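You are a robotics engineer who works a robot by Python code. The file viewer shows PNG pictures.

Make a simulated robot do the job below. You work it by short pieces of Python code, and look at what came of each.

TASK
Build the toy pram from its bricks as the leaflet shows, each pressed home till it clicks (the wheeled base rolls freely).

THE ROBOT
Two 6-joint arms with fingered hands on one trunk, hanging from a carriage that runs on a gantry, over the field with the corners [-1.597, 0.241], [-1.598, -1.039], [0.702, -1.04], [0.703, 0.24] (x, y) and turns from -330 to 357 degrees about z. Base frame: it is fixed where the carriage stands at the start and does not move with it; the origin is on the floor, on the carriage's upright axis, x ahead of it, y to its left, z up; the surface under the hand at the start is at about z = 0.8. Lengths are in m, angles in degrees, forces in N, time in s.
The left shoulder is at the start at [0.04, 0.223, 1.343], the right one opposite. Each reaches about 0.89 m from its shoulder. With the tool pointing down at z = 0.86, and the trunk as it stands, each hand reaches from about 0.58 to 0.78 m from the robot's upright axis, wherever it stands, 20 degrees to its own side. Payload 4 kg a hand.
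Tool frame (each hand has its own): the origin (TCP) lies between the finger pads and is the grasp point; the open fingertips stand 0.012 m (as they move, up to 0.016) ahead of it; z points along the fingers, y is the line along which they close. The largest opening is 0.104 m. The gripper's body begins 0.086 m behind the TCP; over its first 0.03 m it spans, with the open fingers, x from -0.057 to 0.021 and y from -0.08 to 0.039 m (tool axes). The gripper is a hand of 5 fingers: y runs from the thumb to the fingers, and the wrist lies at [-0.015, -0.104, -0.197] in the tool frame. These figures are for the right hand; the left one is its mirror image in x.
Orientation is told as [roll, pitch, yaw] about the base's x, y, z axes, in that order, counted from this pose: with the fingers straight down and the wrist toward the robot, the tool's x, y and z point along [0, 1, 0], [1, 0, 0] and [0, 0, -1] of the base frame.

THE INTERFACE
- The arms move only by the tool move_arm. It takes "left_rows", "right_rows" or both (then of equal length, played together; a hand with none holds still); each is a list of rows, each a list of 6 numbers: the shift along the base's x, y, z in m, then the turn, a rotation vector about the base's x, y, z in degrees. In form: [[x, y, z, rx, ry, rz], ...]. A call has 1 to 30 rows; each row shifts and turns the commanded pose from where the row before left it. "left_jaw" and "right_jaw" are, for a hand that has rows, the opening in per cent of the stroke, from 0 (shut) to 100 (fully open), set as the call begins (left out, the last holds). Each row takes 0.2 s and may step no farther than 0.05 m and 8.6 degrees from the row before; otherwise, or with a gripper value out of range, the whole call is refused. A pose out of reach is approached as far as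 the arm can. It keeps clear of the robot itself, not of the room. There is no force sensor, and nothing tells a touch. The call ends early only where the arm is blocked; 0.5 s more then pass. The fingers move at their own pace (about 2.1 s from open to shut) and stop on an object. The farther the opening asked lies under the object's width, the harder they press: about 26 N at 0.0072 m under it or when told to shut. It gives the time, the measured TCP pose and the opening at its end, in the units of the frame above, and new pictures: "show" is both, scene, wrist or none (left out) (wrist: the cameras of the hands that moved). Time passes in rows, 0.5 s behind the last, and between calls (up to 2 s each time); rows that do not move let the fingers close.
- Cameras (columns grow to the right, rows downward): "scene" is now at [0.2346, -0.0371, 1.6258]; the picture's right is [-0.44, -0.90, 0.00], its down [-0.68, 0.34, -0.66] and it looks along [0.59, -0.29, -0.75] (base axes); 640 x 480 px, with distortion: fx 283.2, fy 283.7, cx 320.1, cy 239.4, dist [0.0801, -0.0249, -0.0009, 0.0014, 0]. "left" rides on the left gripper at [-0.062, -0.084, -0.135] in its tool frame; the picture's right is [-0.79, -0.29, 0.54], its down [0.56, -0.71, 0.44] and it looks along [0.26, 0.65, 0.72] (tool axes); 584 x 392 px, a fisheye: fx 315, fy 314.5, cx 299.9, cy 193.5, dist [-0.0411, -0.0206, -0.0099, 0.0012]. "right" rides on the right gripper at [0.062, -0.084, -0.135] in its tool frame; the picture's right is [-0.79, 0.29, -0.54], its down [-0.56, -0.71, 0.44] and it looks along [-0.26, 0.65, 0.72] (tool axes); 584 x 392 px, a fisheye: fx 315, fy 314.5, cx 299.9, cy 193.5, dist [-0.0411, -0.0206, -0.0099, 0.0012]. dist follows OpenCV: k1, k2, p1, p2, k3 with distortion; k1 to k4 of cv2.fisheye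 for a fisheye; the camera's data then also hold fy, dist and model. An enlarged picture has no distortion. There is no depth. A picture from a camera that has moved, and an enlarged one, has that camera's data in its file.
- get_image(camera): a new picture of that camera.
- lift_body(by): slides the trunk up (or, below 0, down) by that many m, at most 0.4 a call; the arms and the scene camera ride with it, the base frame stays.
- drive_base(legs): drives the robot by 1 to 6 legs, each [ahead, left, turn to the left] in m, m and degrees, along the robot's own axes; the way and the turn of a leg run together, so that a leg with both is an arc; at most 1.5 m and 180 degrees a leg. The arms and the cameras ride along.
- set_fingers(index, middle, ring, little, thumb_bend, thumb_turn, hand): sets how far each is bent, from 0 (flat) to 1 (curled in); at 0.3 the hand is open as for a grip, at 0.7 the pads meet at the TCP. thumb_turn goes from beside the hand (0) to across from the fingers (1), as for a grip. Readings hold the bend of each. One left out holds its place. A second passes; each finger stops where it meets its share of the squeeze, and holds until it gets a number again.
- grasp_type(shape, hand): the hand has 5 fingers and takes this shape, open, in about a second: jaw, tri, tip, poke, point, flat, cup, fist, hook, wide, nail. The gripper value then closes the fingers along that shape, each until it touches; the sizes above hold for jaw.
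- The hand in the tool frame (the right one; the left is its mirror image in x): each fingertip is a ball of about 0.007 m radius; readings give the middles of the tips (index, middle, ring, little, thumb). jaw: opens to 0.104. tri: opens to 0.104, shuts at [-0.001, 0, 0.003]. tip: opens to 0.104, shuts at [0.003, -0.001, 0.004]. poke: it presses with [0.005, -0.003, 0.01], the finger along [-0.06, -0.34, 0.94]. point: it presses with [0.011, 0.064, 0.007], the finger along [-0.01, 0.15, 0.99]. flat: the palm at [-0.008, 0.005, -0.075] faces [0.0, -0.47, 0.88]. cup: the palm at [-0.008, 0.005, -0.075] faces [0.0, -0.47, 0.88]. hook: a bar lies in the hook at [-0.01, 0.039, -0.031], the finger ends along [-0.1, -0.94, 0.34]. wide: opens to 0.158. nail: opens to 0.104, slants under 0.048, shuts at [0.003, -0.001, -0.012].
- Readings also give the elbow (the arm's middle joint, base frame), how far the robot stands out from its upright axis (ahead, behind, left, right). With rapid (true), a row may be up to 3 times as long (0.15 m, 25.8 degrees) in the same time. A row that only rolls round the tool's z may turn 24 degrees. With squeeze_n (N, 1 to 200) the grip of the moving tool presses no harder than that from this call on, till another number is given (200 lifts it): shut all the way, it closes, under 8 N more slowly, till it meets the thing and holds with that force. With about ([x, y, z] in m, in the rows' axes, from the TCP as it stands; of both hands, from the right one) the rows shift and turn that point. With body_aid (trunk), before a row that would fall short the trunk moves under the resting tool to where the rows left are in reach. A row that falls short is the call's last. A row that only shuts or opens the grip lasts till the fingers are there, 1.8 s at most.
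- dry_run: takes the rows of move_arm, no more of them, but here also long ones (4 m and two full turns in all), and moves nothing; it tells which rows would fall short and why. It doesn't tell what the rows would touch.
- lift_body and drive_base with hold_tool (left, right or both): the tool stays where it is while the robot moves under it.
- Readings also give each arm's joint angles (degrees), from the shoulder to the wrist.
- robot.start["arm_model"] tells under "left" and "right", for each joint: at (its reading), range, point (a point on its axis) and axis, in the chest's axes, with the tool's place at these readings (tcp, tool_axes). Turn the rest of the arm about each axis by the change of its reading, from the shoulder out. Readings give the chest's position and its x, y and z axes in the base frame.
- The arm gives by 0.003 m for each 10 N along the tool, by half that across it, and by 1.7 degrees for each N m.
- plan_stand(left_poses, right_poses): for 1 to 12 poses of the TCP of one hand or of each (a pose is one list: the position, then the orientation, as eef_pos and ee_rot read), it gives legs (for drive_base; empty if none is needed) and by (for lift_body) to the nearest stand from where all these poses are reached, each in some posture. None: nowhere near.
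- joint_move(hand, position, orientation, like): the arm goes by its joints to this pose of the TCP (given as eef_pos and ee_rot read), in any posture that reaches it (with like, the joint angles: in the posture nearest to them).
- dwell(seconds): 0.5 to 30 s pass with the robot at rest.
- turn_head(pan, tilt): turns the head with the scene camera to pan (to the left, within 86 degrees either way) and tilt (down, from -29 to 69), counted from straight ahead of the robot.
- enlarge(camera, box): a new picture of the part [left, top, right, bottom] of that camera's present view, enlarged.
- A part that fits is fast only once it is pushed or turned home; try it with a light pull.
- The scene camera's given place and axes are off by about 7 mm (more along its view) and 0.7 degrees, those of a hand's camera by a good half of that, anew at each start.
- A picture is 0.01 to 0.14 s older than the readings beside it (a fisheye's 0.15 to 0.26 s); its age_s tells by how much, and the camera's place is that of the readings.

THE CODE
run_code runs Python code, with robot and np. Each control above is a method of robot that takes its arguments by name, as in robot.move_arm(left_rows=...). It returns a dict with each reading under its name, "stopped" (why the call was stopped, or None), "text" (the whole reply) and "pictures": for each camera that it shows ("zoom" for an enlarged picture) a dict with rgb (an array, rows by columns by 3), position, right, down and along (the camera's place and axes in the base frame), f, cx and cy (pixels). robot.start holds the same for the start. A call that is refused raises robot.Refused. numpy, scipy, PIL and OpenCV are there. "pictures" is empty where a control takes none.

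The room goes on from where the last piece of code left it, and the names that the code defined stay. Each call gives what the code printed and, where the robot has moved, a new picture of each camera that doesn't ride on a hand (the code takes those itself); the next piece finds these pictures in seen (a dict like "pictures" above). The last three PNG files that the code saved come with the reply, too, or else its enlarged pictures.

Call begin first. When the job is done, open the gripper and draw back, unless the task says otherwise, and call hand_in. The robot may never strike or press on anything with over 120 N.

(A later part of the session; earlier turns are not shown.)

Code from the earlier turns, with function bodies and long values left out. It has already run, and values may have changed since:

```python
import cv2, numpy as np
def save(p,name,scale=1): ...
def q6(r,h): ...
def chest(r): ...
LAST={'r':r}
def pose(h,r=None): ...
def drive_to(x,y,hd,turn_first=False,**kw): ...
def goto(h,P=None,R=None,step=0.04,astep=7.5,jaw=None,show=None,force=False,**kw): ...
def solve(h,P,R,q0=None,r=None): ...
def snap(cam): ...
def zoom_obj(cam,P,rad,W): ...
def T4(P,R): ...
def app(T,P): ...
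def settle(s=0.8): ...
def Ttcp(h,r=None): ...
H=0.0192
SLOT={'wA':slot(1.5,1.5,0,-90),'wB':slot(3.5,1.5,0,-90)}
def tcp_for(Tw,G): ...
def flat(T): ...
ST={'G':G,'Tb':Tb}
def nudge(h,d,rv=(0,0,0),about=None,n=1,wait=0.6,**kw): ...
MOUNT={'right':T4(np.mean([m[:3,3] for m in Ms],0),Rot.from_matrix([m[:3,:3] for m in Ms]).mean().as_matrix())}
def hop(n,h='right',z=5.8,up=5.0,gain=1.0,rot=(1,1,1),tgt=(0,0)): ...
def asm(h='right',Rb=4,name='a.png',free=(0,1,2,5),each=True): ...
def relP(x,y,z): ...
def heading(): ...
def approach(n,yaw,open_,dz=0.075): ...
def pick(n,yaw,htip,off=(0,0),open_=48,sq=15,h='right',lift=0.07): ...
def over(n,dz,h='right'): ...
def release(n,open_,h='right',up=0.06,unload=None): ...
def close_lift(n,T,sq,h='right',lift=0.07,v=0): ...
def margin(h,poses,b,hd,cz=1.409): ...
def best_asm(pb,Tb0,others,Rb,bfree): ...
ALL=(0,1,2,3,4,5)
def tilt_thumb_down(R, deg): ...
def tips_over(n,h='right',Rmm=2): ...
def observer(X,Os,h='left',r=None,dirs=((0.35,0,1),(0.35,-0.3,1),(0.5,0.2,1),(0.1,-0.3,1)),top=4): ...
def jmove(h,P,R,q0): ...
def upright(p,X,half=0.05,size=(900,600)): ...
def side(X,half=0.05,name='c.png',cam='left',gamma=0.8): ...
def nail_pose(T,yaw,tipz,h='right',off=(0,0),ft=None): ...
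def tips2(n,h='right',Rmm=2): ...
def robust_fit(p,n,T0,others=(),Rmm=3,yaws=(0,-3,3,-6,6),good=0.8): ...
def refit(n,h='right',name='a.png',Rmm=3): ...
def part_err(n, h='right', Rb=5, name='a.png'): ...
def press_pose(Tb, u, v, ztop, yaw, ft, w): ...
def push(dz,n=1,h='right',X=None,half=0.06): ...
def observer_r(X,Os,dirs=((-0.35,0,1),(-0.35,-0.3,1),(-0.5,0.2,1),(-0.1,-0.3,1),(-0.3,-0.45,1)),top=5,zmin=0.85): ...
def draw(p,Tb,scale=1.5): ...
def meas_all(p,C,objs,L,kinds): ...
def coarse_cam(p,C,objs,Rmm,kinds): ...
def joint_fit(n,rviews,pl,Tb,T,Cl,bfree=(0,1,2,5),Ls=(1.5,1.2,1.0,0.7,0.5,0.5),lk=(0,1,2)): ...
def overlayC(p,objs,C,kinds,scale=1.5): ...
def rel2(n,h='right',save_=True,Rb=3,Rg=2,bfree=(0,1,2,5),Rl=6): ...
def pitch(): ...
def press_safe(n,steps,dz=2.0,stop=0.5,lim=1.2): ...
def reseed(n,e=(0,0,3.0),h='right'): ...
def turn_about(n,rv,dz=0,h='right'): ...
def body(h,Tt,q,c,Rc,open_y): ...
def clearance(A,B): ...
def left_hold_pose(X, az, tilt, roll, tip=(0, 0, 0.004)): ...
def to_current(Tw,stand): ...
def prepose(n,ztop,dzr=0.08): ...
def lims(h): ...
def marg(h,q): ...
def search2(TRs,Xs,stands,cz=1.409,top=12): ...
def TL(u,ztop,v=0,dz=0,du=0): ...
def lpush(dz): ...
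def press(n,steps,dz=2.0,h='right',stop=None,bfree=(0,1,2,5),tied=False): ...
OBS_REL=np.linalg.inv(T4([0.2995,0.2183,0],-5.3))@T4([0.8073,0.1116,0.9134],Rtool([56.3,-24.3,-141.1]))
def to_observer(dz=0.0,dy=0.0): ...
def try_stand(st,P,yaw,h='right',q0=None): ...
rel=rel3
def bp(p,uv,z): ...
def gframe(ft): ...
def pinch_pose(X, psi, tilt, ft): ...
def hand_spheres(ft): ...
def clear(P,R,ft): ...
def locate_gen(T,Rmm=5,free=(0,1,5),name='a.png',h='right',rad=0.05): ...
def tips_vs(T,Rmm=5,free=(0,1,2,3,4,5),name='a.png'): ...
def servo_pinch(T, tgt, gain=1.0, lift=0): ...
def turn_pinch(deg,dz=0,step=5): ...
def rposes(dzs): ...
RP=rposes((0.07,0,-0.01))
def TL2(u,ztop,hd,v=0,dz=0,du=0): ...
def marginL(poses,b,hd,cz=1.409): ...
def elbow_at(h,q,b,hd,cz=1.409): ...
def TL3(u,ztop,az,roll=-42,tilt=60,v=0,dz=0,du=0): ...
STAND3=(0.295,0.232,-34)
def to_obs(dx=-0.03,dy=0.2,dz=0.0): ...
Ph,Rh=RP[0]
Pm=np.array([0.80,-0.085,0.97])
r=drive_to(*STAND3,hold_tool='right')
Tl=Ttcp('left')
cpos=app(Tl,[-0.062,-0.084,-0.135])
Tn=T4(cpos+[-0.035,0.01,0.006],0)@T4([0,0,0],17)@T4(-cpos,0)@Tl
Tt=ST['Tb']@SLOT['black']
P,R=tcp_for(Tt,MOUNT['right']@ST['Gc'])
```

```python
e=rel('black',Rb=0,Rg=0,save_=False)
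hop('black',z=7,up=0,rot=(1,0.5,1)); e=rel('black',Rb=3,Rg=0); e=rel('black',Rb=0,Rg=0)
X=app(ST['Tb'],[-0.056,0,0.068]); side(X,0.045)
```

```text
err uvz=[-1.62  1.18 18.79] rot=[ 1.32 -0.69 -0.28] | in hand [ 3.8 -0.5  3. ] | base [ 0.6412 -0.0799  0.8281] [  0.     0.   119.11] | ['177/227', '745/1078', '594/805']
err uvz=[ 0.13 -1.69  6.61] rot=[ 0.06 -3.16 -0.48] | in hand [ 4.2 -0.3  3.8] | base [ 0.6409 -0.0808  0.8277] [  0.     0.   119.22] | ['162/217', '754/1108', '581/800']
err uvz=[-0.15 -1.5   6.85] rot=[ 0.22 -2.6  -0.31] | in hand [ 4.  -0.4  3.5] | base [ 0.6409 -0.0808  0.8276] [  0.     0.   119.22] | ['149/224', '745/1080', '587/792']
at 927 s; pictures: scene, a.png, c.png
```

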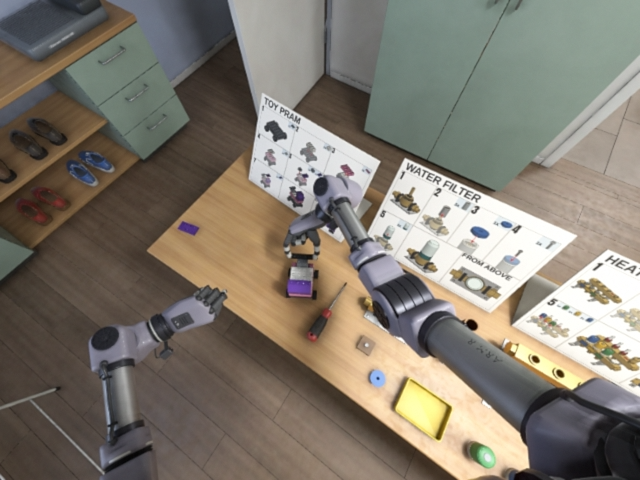

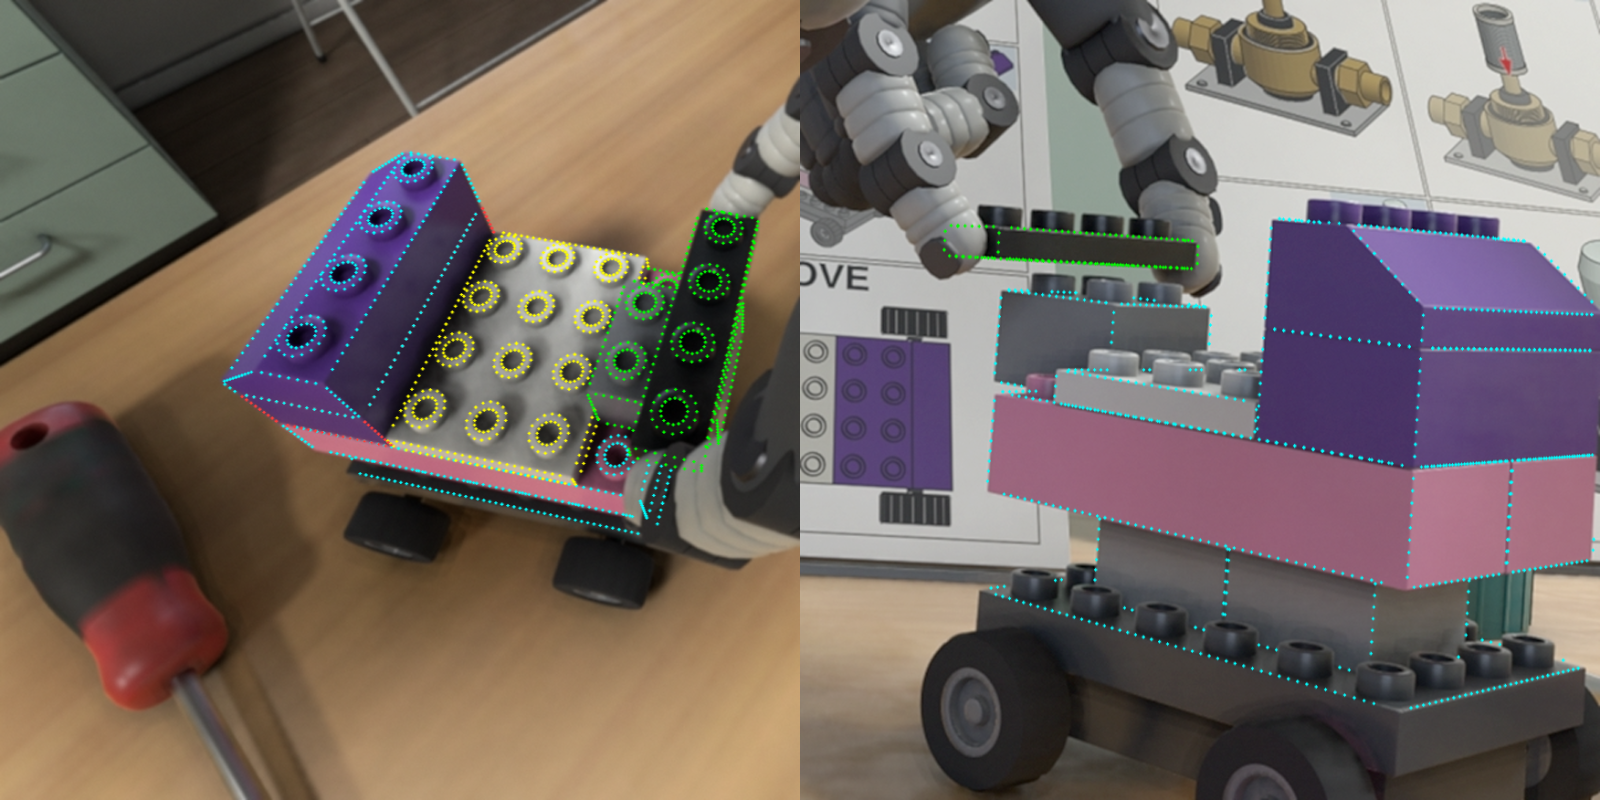

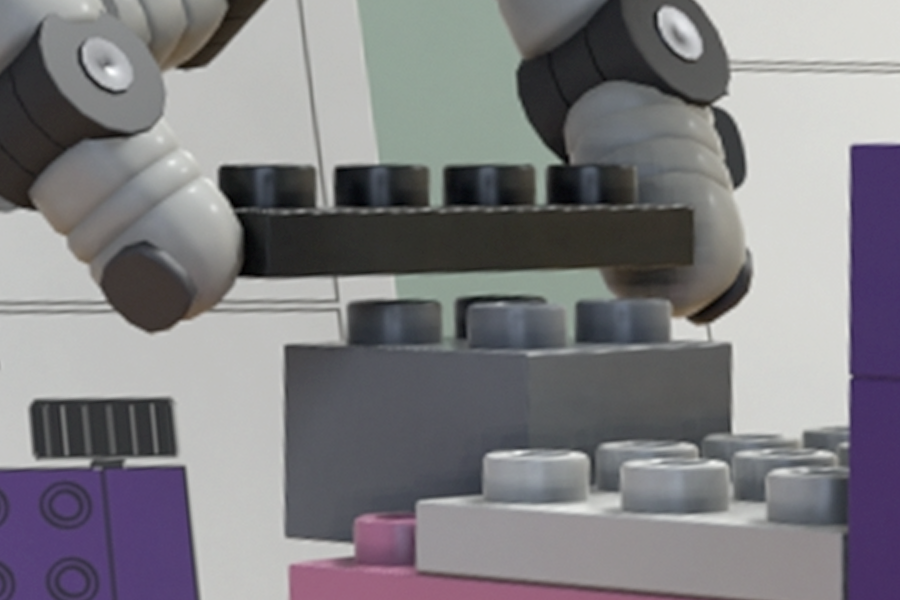

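```python
for i in range(5):
    e=ST['e']; Rb=ST['Tb'][:3,:3]
    if np.hypot(e[0],e[1])<0.55 and e[2]<5.5: break
    nudge('right',Rb@np.array([-e[0]*0.7,-e[1]*0.7,(5.0-e[2])*0.8])/1000,n=1); e=rel('black',Rb=2.5,Rg=0); print(LAST['r']['right_eef_pos'])
side(X,0.045)
```

```text
err uvz=[-0.12 -0.67  4.73] rot=[ 0.02 -3.3  -0.41] | in hand [ 4.1 -0.3  3.8] | base [ 0.6421 -0.0801  0.8284] [  0.     0.   119.27] | ['159/207', '729/1140', '593/808']
[0.6715, -0.1352, 0.8973]
err uvz=[-0.1   0.42  4.7 ] rot=[ 0.11 -3.42 -0.37] | in hand [ 4.1 -0.3  3.8] | base [ 0.6402 -0.0805  0.8282] [  0.     0.   119.26] | ['162/205', '774/1102', '595/829']
[0.6712, -0.1349, 0.8962]
at 930 s; pictures: scene, a.png, c.png
```

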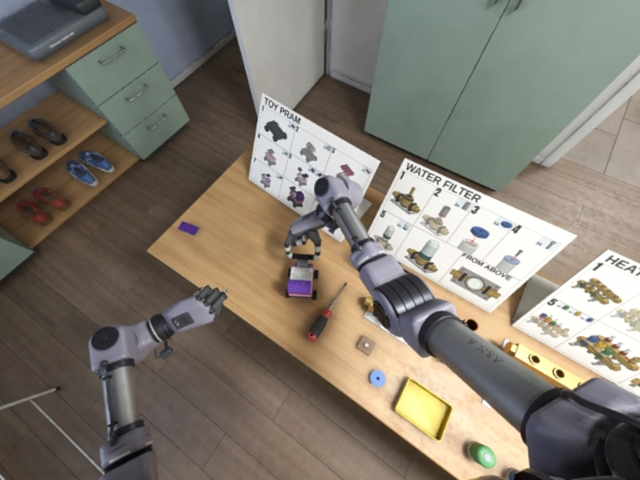

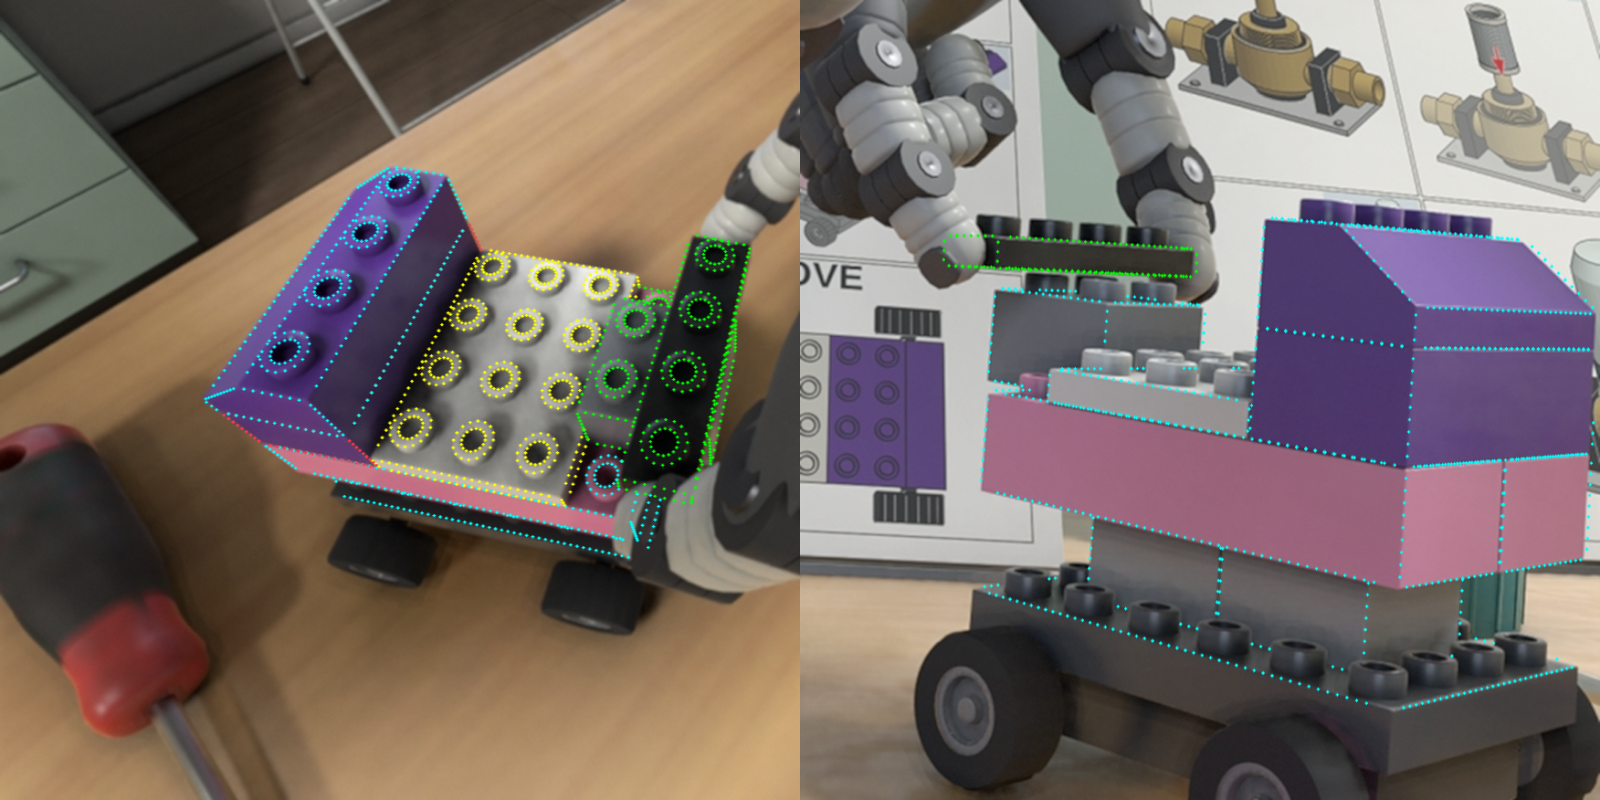

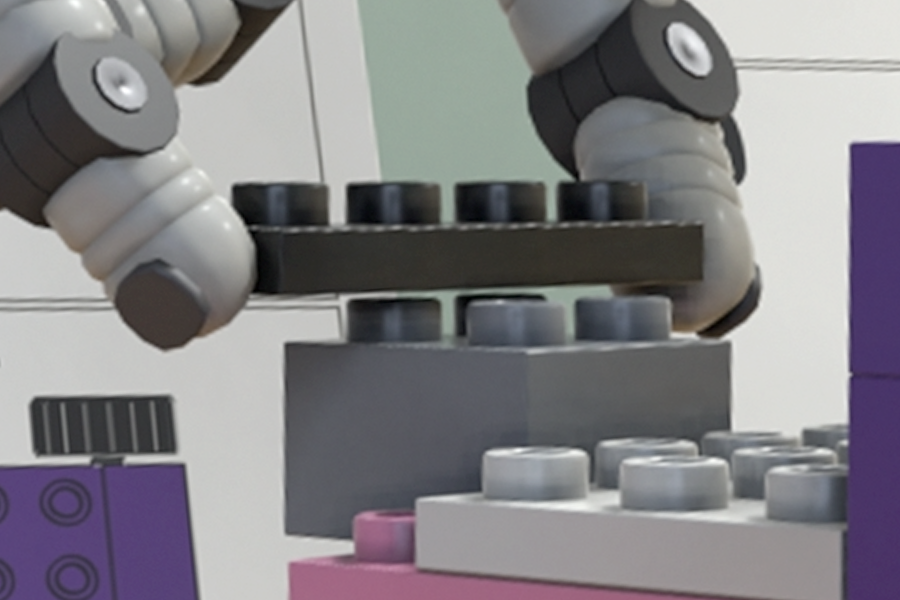

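```python
Rb=ST['Tb'][:3,:3]; ims=[]
for i in range(2):
    nudge('right',Rb@np.array([0.0001,-0.0001,-0.0011])); e=rel('black',Rb=2.5,Rg=0,bfree=ALL); print(pitch(),LAST['r']['right_eef_pos'])
    ims.append(side(X,0.045,name=None)[1][100:500])
    if e[2]<3.6 or abs(pitch())>0.4: break
save(np.vstack(ims),'c.png')
```

```text
err uvz=[-0.45  0.49  4.56] rot=[-0.37 -2.85  0.17] | in hand [ 3.7 -0.1  4. ] | base [ 0.6398 -0.0806  0.8281] [  0.37  -0.15 119.35] | ['167/225', '803/1146', '599/825']
-0.14595437317929602 [0.6712, -0.135, 0.8963]
err uvz=[-1.08  0.3   3.59] rot=[-1.06 -1.99  0.18] | in hand [3.2 0.1 3.8] | base [ 0.6407 -0.0816  0.8289] [  0.36  -0.26 119.33] | ['170/230', '792/1121', '545/811']
-0.26334746075921117 [0.67, -0.1363, 0.8966]
at 932 s; pictures: scene, a.png, c.png
```

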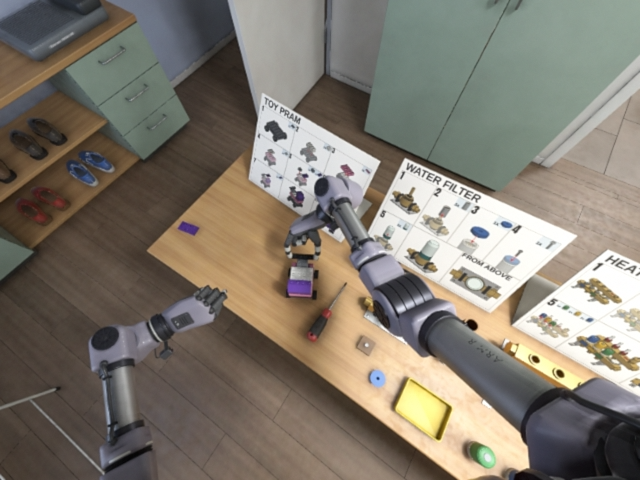

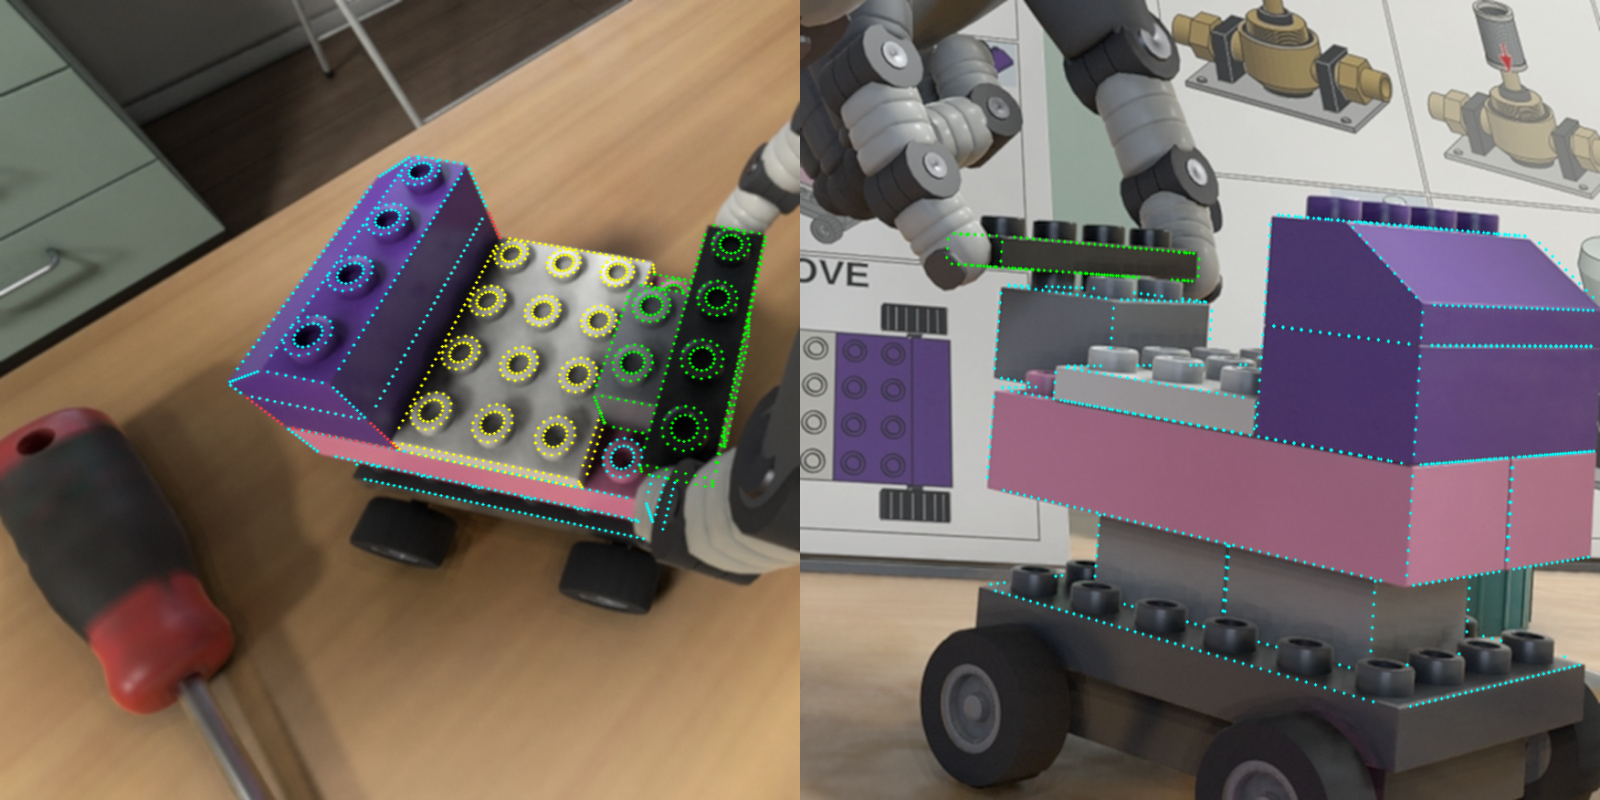

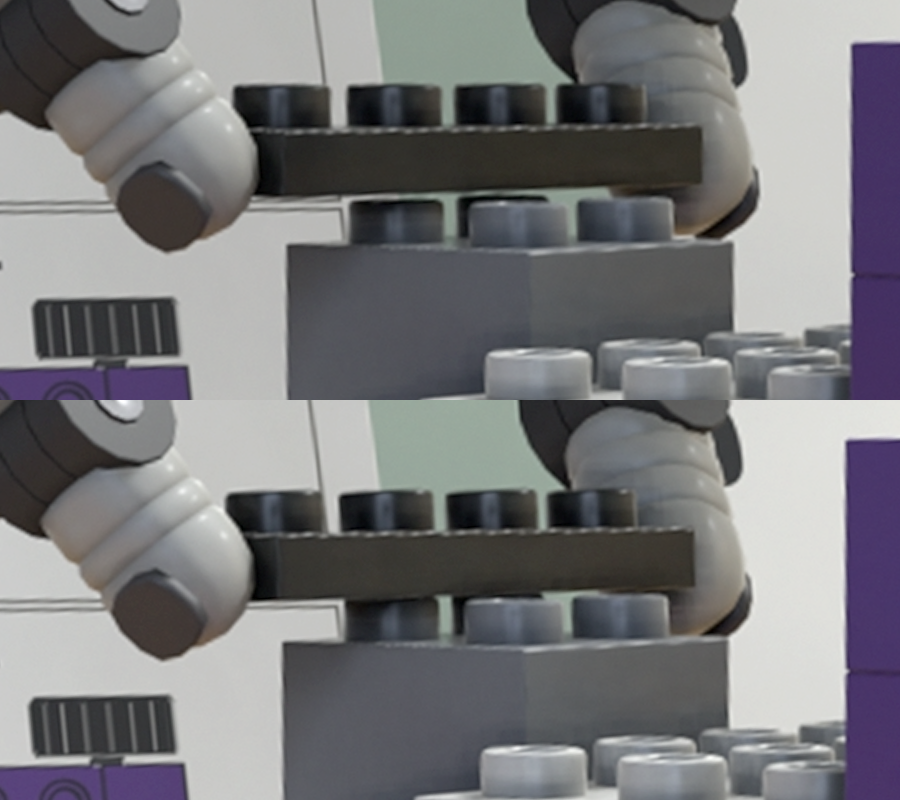

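```python
Rb=flat(ST['Tb'])[:3,:3]; ims=[]
nudge('right',[0,0,0.0018],wait=0); nudge('right',Rb@np.array([0.0012,0,0])); e=rel('black',Rb=2.5,Rg=0,bfree=ALL); print(pitch(),LAST['r']['right_eef_pos'])
ims.append(side(X,0.045,name=None)[1][100:500])
save(np.vstack(ims),'c.png')
```

```text
err uvz=[1.84 0.72 4.65] rot=[-0.02 -3.19 -0.47] | in hand [ 4.1 -0.2  3.9] | base [ 0.64   -0.0811  0.8292] [  0.28  -0.18 119.35] | ['175/227', '794/1144', '590/822']
-0.1840001095928171 [0.6686, -0.1333, 0.8979]
at 933 s; pictures: scene, a.png, c.png
```

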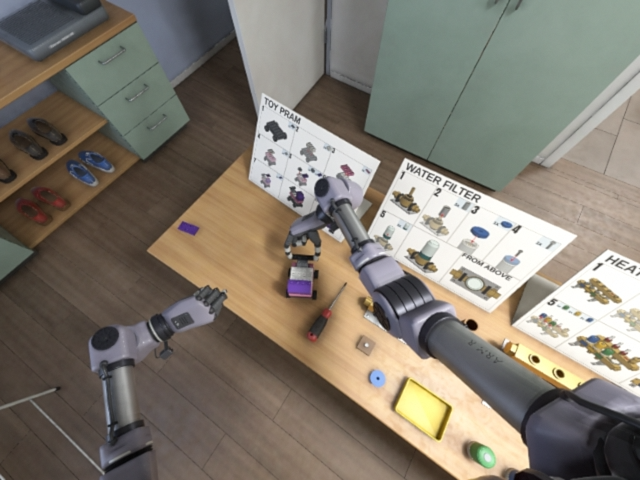

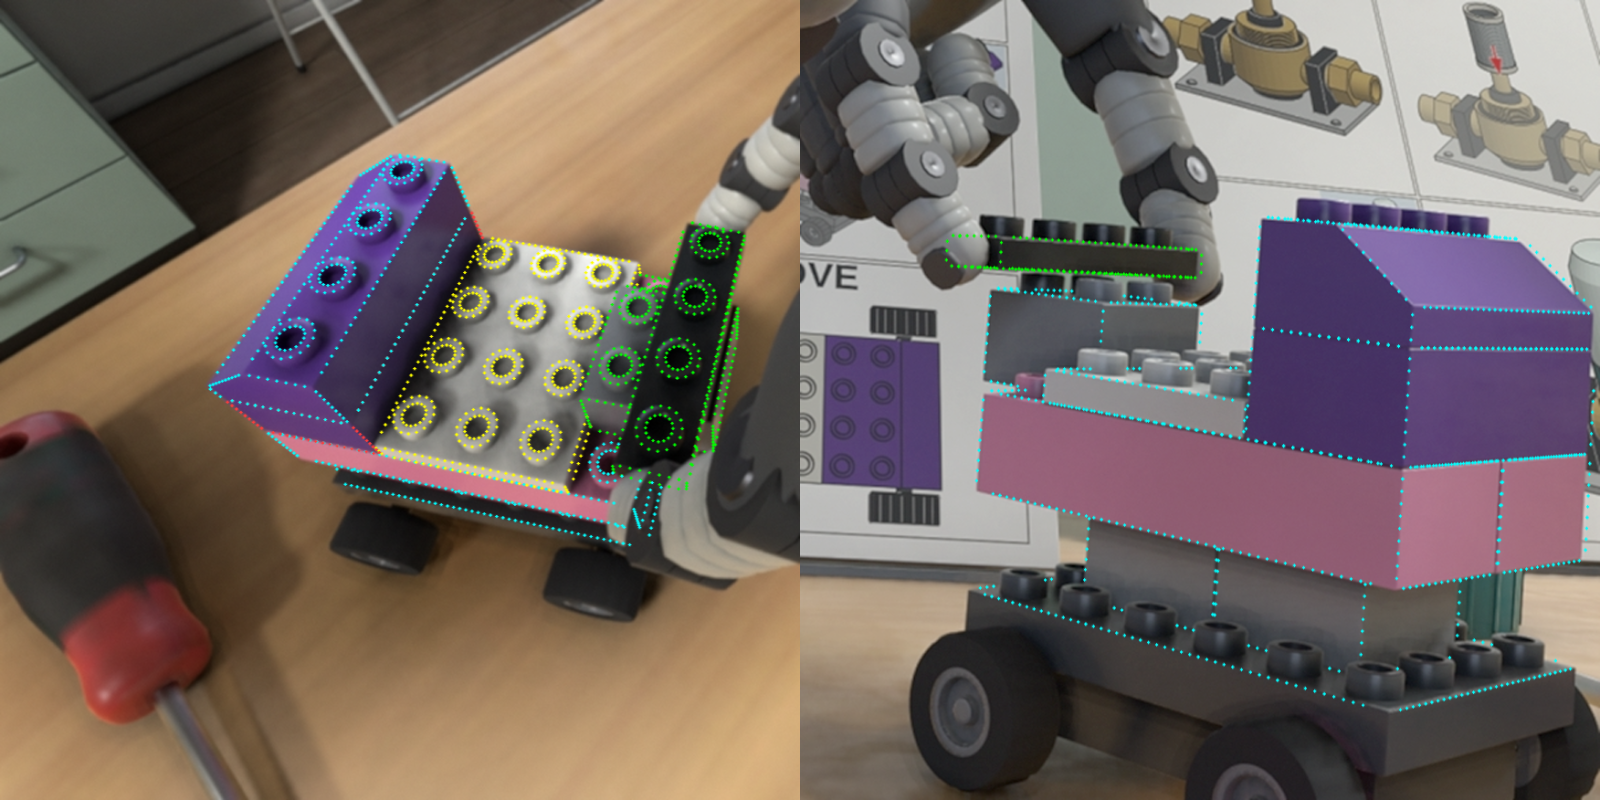

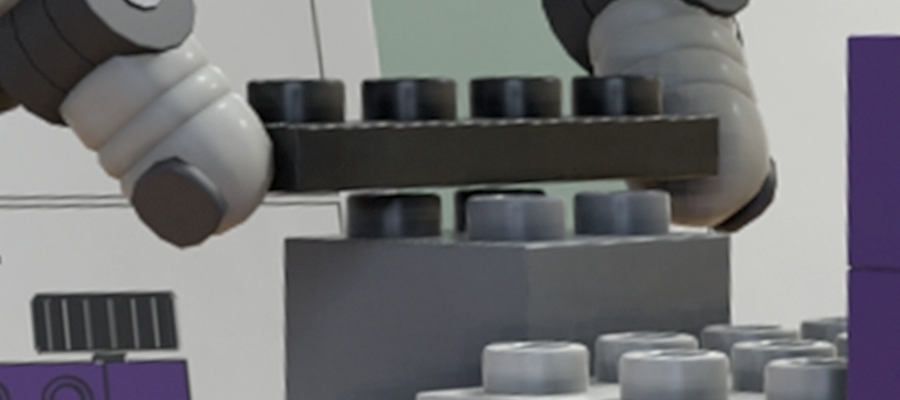

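```python
for i in range(6):
    e=ST['e']; Rb=flat(ST['Tb'])[:3,:3]
    if abs(e[0]-0.3)<0.5 and abs(e[1]-0.15)<0.5: break
    nudge('right',Rb@np.array([-(e[0]-0.3)*0.45,-(e[1]-0.15)*0.45,(4.7-e[2])*0.5])/1000,n=1); e=rel('black',Rb=2.5,Rg=0); print(LAST['r']['right_eef_pos'])
side(X,0.045)
```

```text
err uvz=[0.05 0.54 4.55] rot=[ 0.21  1.49 -0.39] | in hand [ 3.5 -0.2  3.4] | base [ 0.6413 -0.0801  0.828 ] [  0.     0.   119.23] | ['204/230', '780/1110', '579/798']
[0.6697, -0.1351, 0.8965]
at 934 s; pictures: scene, a.png, c.png
```

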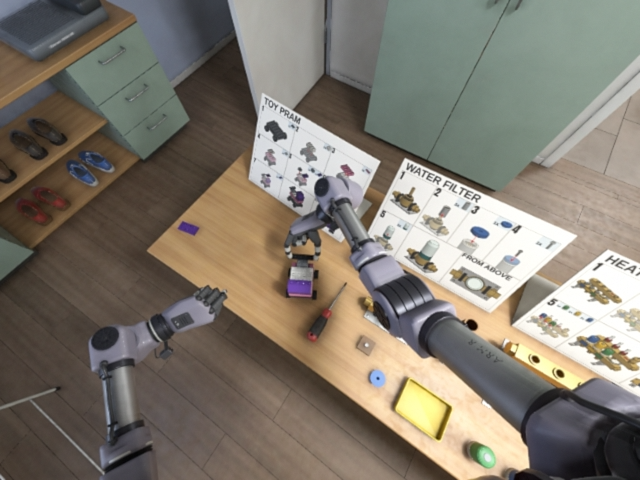

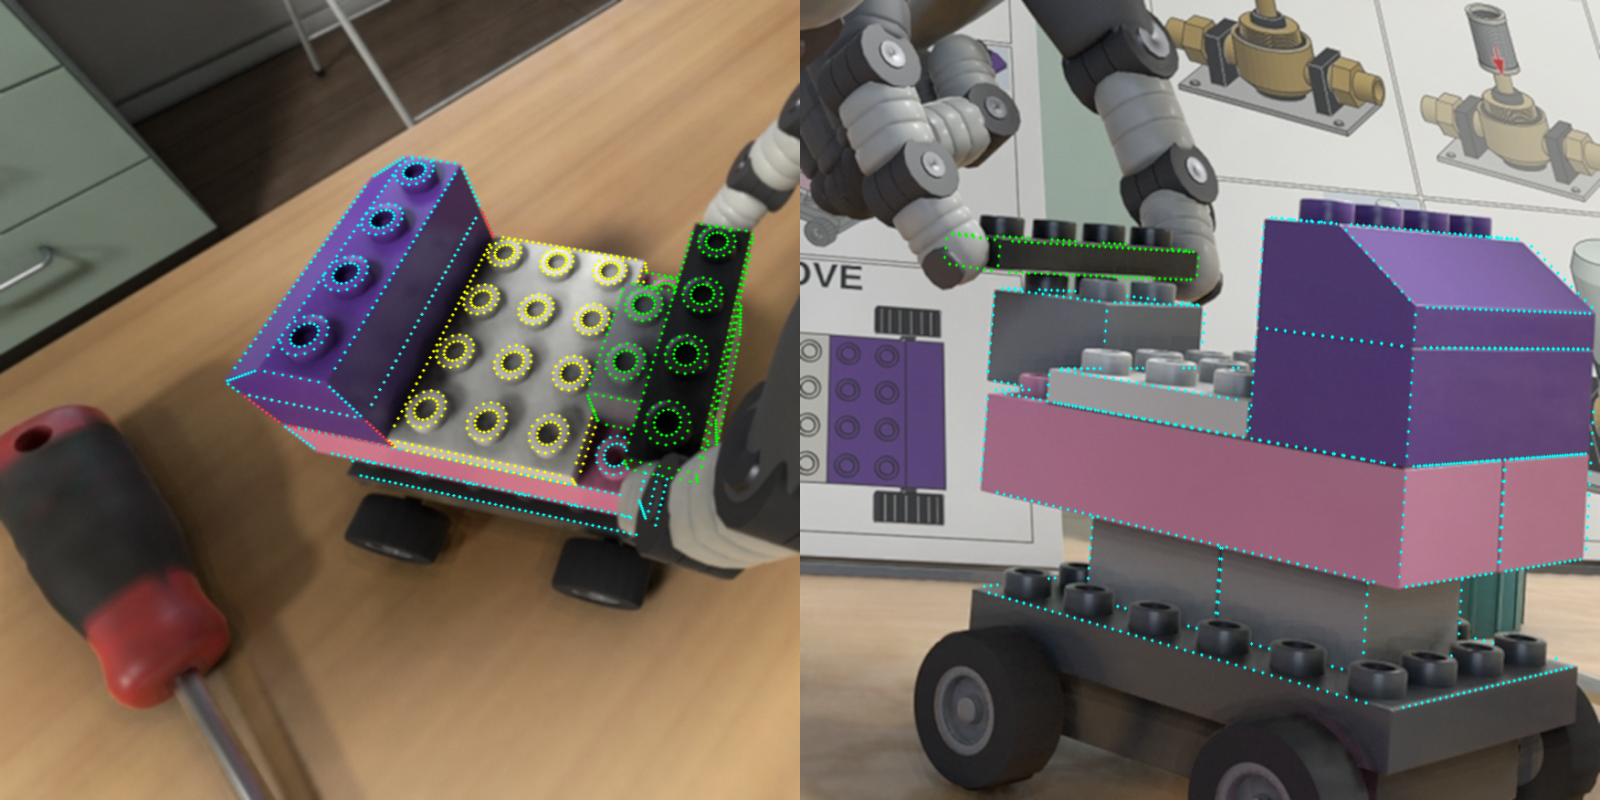

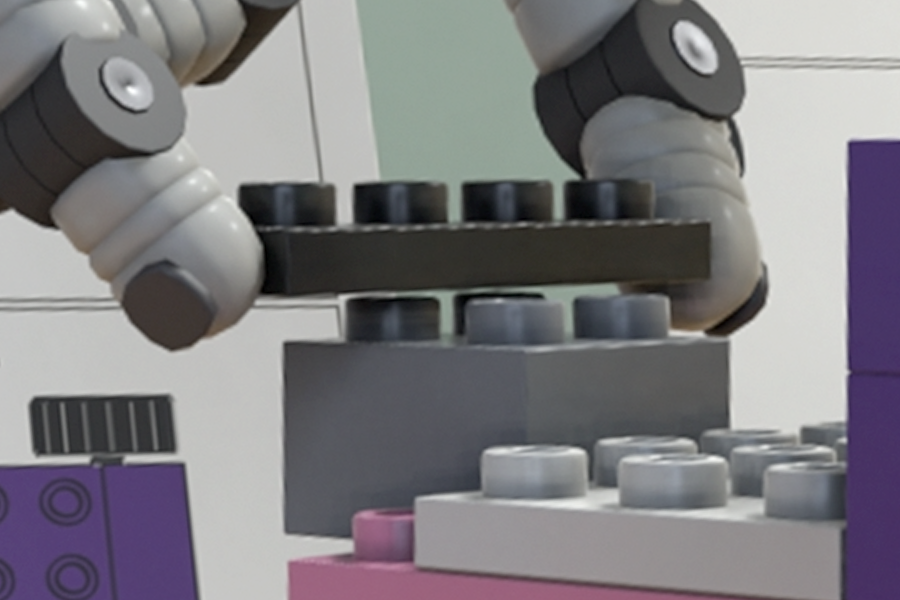

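```python
ims=[]; Rb=flat(ST['Tb'])[:3,:3]
for i in range(3):
    nudge('right',Rb@np.array([0,-0.0001,-0.001])); e=rel('black',Rb=2.5,Rg=0,bfree=ALL); print(pitch(),LAST['r']['right_eef_pos'])
    ims.append(side(X,0.045,name=None)[1][120:420])
    if e[2]<3.4 or abs(pitch())>0.5: break
save(np.vstack(ims),'c.png')
```

```text
err uvz=[ 0.1  -0.19  4.85] rot=[ 0.12  1.69 -0.46] | in hand [ 3.4 -0.2  3.4] | base [ 0.6406 -0.0809  0.8279] [  0.42  -0.22 119.35] | ['196/228', '824/1157', '551/764']
-0.22260016198196264 [0.6705, -0.133, 0.8981]
err uvz=[-0.03 -0.37  3.19] rot=[-0.13  1.51 -0.42] | in hand [3.5 0.  3.6] | base [ 0.6406 -0.0802  0.8275] [  0.31  -0.28 119.35] | ['192/232', '792/1130', '565/822']
-0.2752375885229308 [0.6715, -0.1343, 0.895]
at 937 s; pictures: scene, a.png, c.png
```

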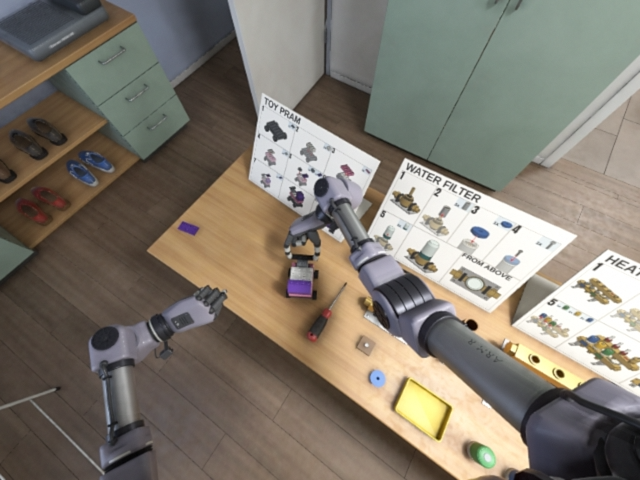

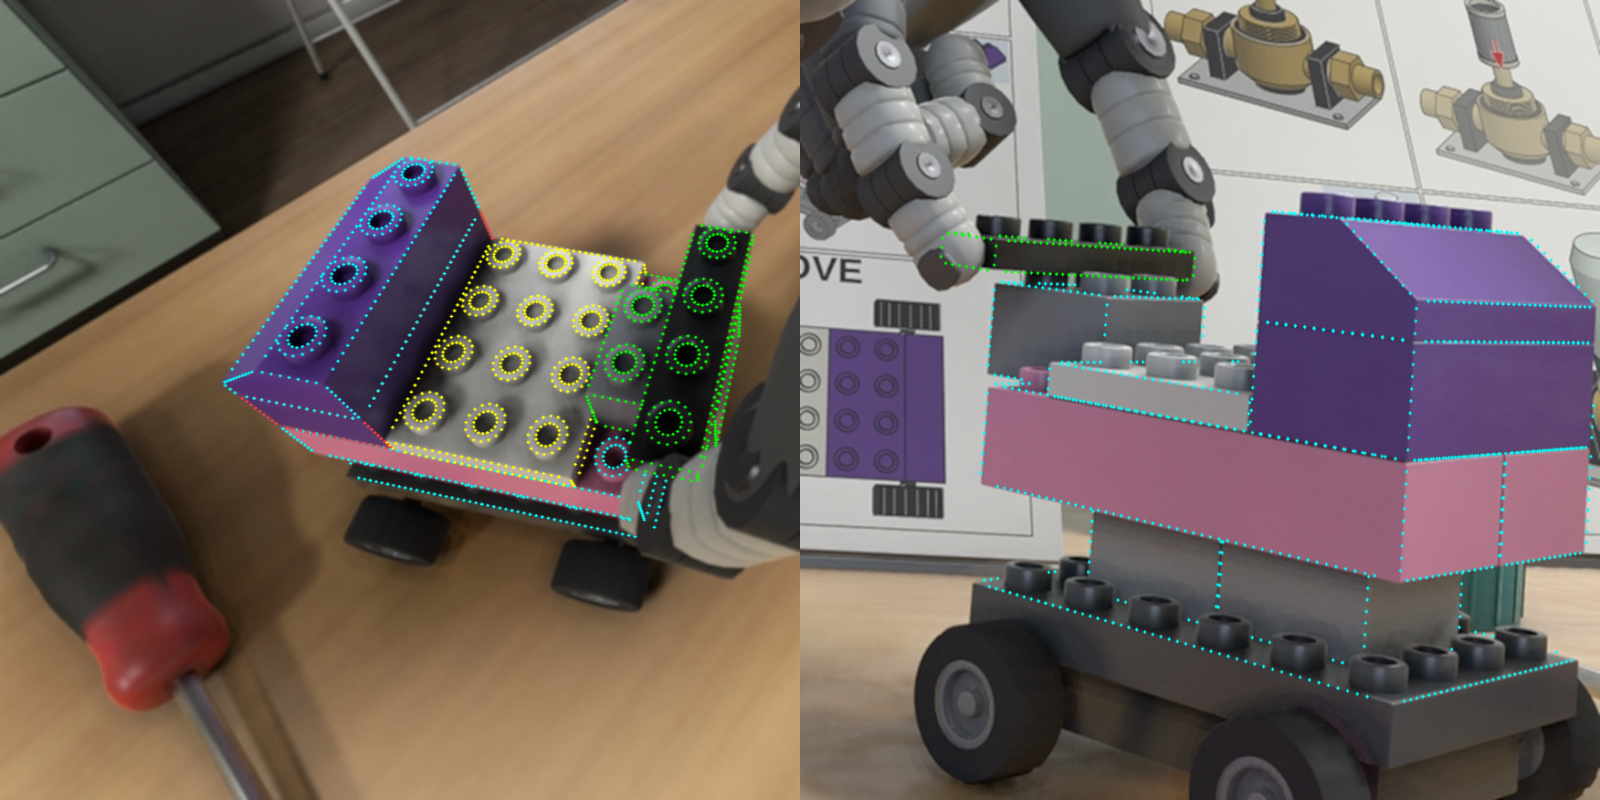

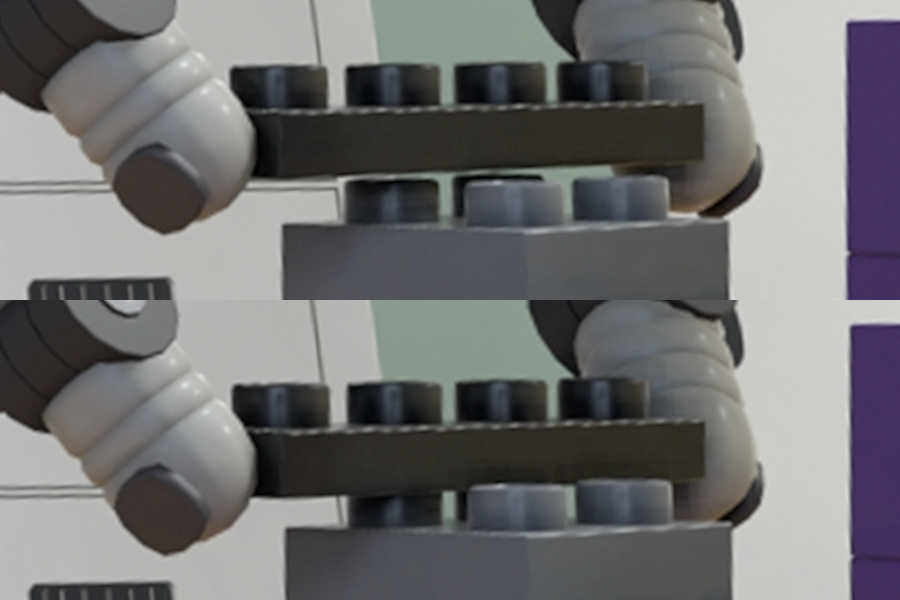

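```python
ST['Tb']=flat(ST['Tb']); ZH=4*H+0.0045
def TLh(dz=0,du=0,u=0.024,v=0): return TL3(u,ZH,-105,-33,v=v,dz=dz,du=du)
T=TLh(0.05,0.04); goto('left',pose('left')[0]+[0,0,0.04]); goto('left',T[:3,3],T[:3,:3],step=0.025)
T=TLh(0.012); goto('left',T[:3,3],T[:3,:3],step=0.012); r=settle()
print(q6(r,'left'),np.array(r['left_fingertips'])[0]*1000,'tip in pram',app(np.linalg.inv(ST['Tb'])@Ttcp('left'),np.array(r['left_fingertips'])[0])*1000)
def two_views(name='a.png'):
    Xh=app(ST['Tb'],[-0.01,0,0.07]); p=zoom_obj('right',Xh,0.08,snap('right')); a=cv2.resize(np.asarray(p['rgb']),(700,700))
    pl,b=side(Xh,0.085,name=None); b=cv2.resize(b,(1050,700)); save(np.hstack([a,b]),name); return p,pl
p,pl=two_views()
```

```text
[  12.3   -5.9   73.6   86.3  -88.2 -122. ] [-5.4  0.5  2.7] tip in pram [ 24.2985  -0.2511 104.1423]
at 943 s; pictures: scene, a.png
```

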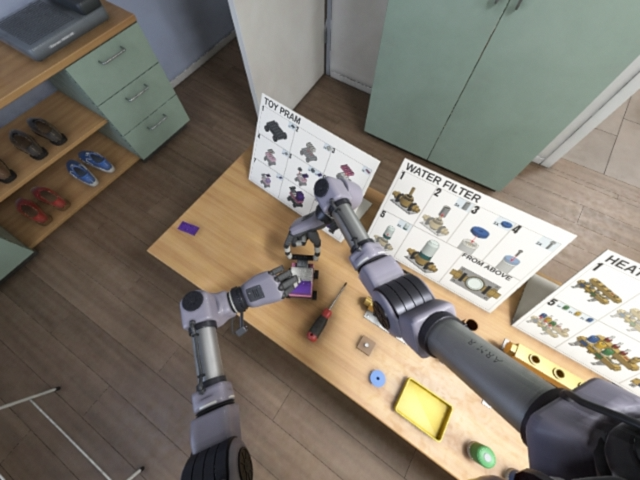

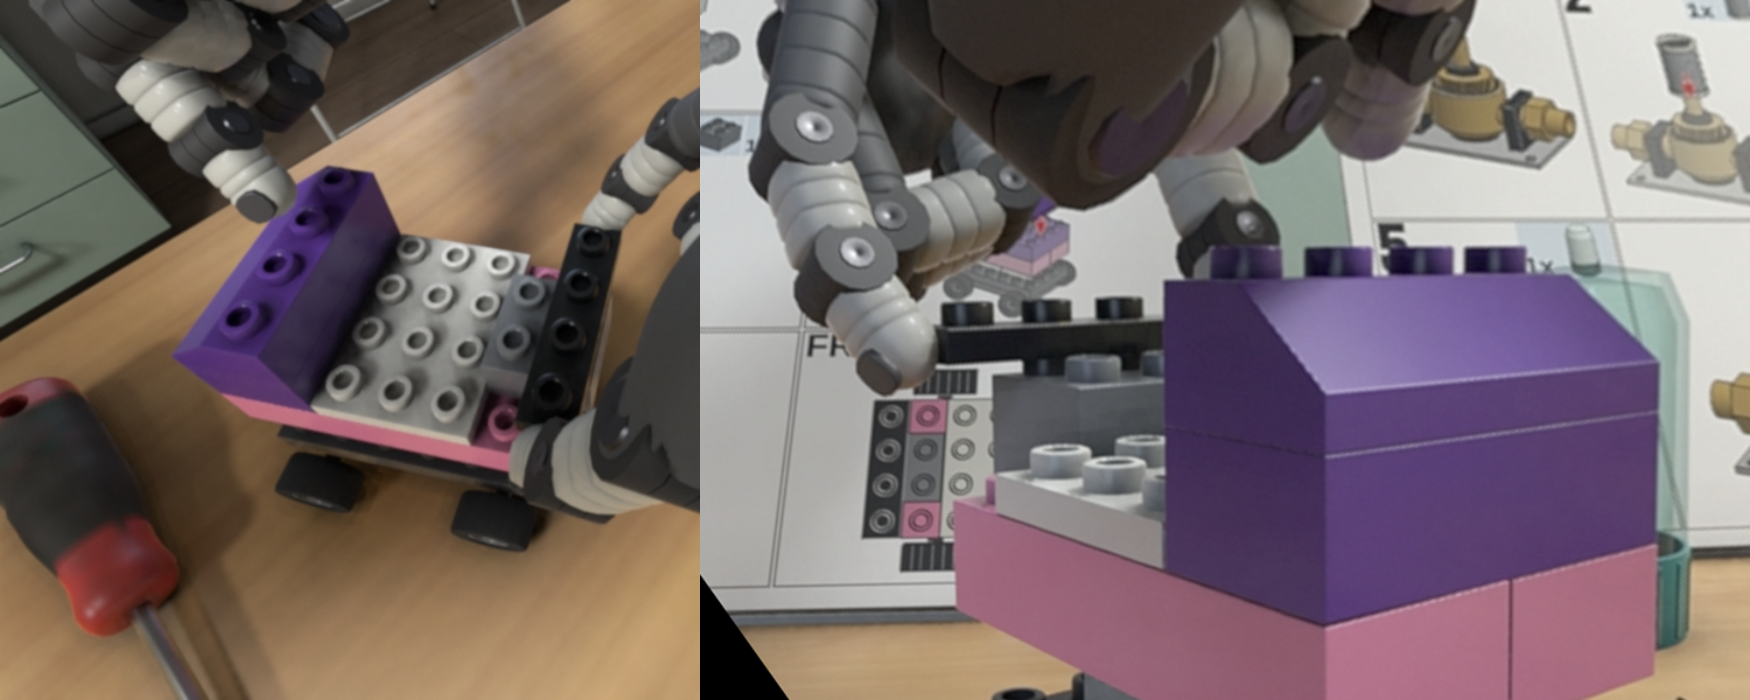

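```python
lpush(10); lpush(3); lpush(2.5)
p,pl=two_views()
```

```text
left cmd 10 moved [ -0.1   0.5 -10.6] [-5.4  0.5  2.7] 0.71
left cmd 3 moved [ 0.  -0.3 -2.3] [-4.3  0.1  3.5] 0.71
left cmd 2.5 moved [ 0.2 -0.5 -2.4] [-5.6  2.4  3.9] 0.7
at 947 s; pictures: scene, a.png
```

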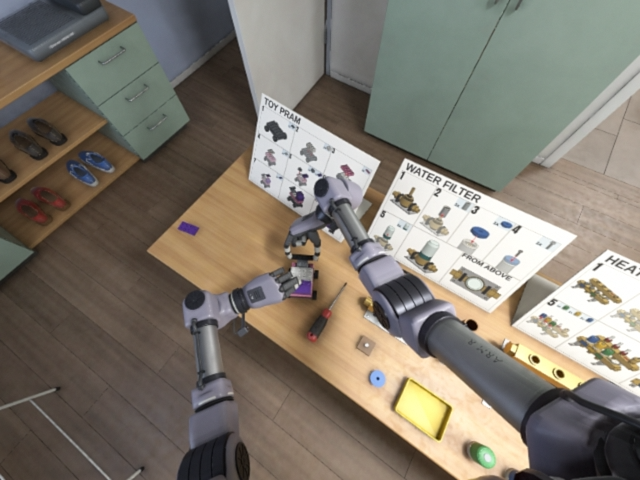

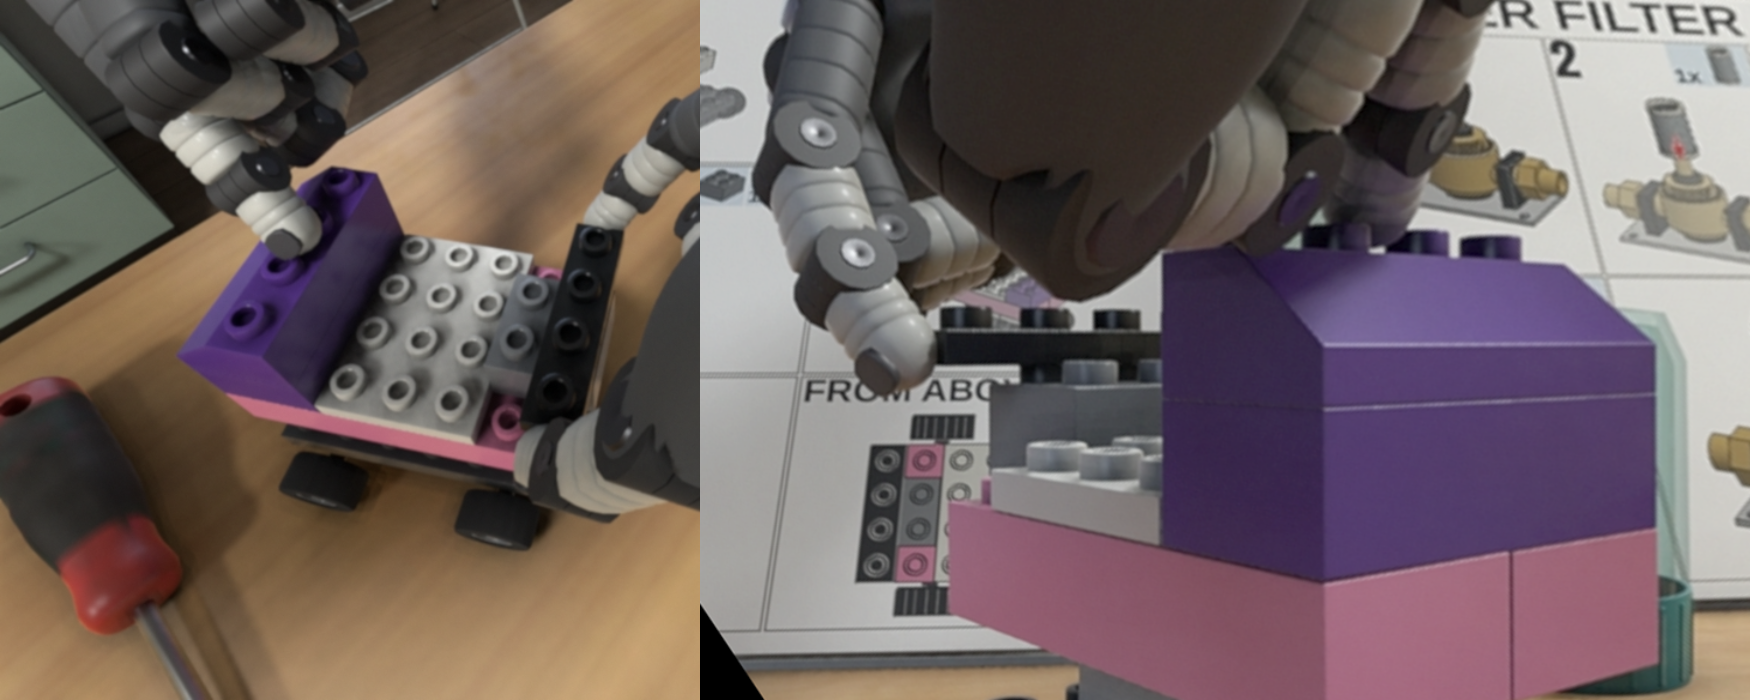

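```python
lpush(2)
Xg=app(ST['Tb'],[-0.056,-0.012,0.064]); a=side(Xg,0.035,name='c.png')[1]
e=rel('black',Rb=2.5,Rg=0,bfree=ALL); print(pitch())
```

```text
left cmd 2 moved [-0.3 -0.6 -0.1] [-5.   0.1  3.4] 0.7
err uvz=[ 0.05 -0.29  3.09] rot=[-0.16  0.95 -0.15] | in hand [3.4 0.1 3.4] | base [ 0.6406 -0.0806  0.8276] [  0.44  -0.26 119.14] | ['194/231', '711/1082', '581/735']
-0.25849172751752164
at 948 s; pictures: scene, c.png, a.png
```

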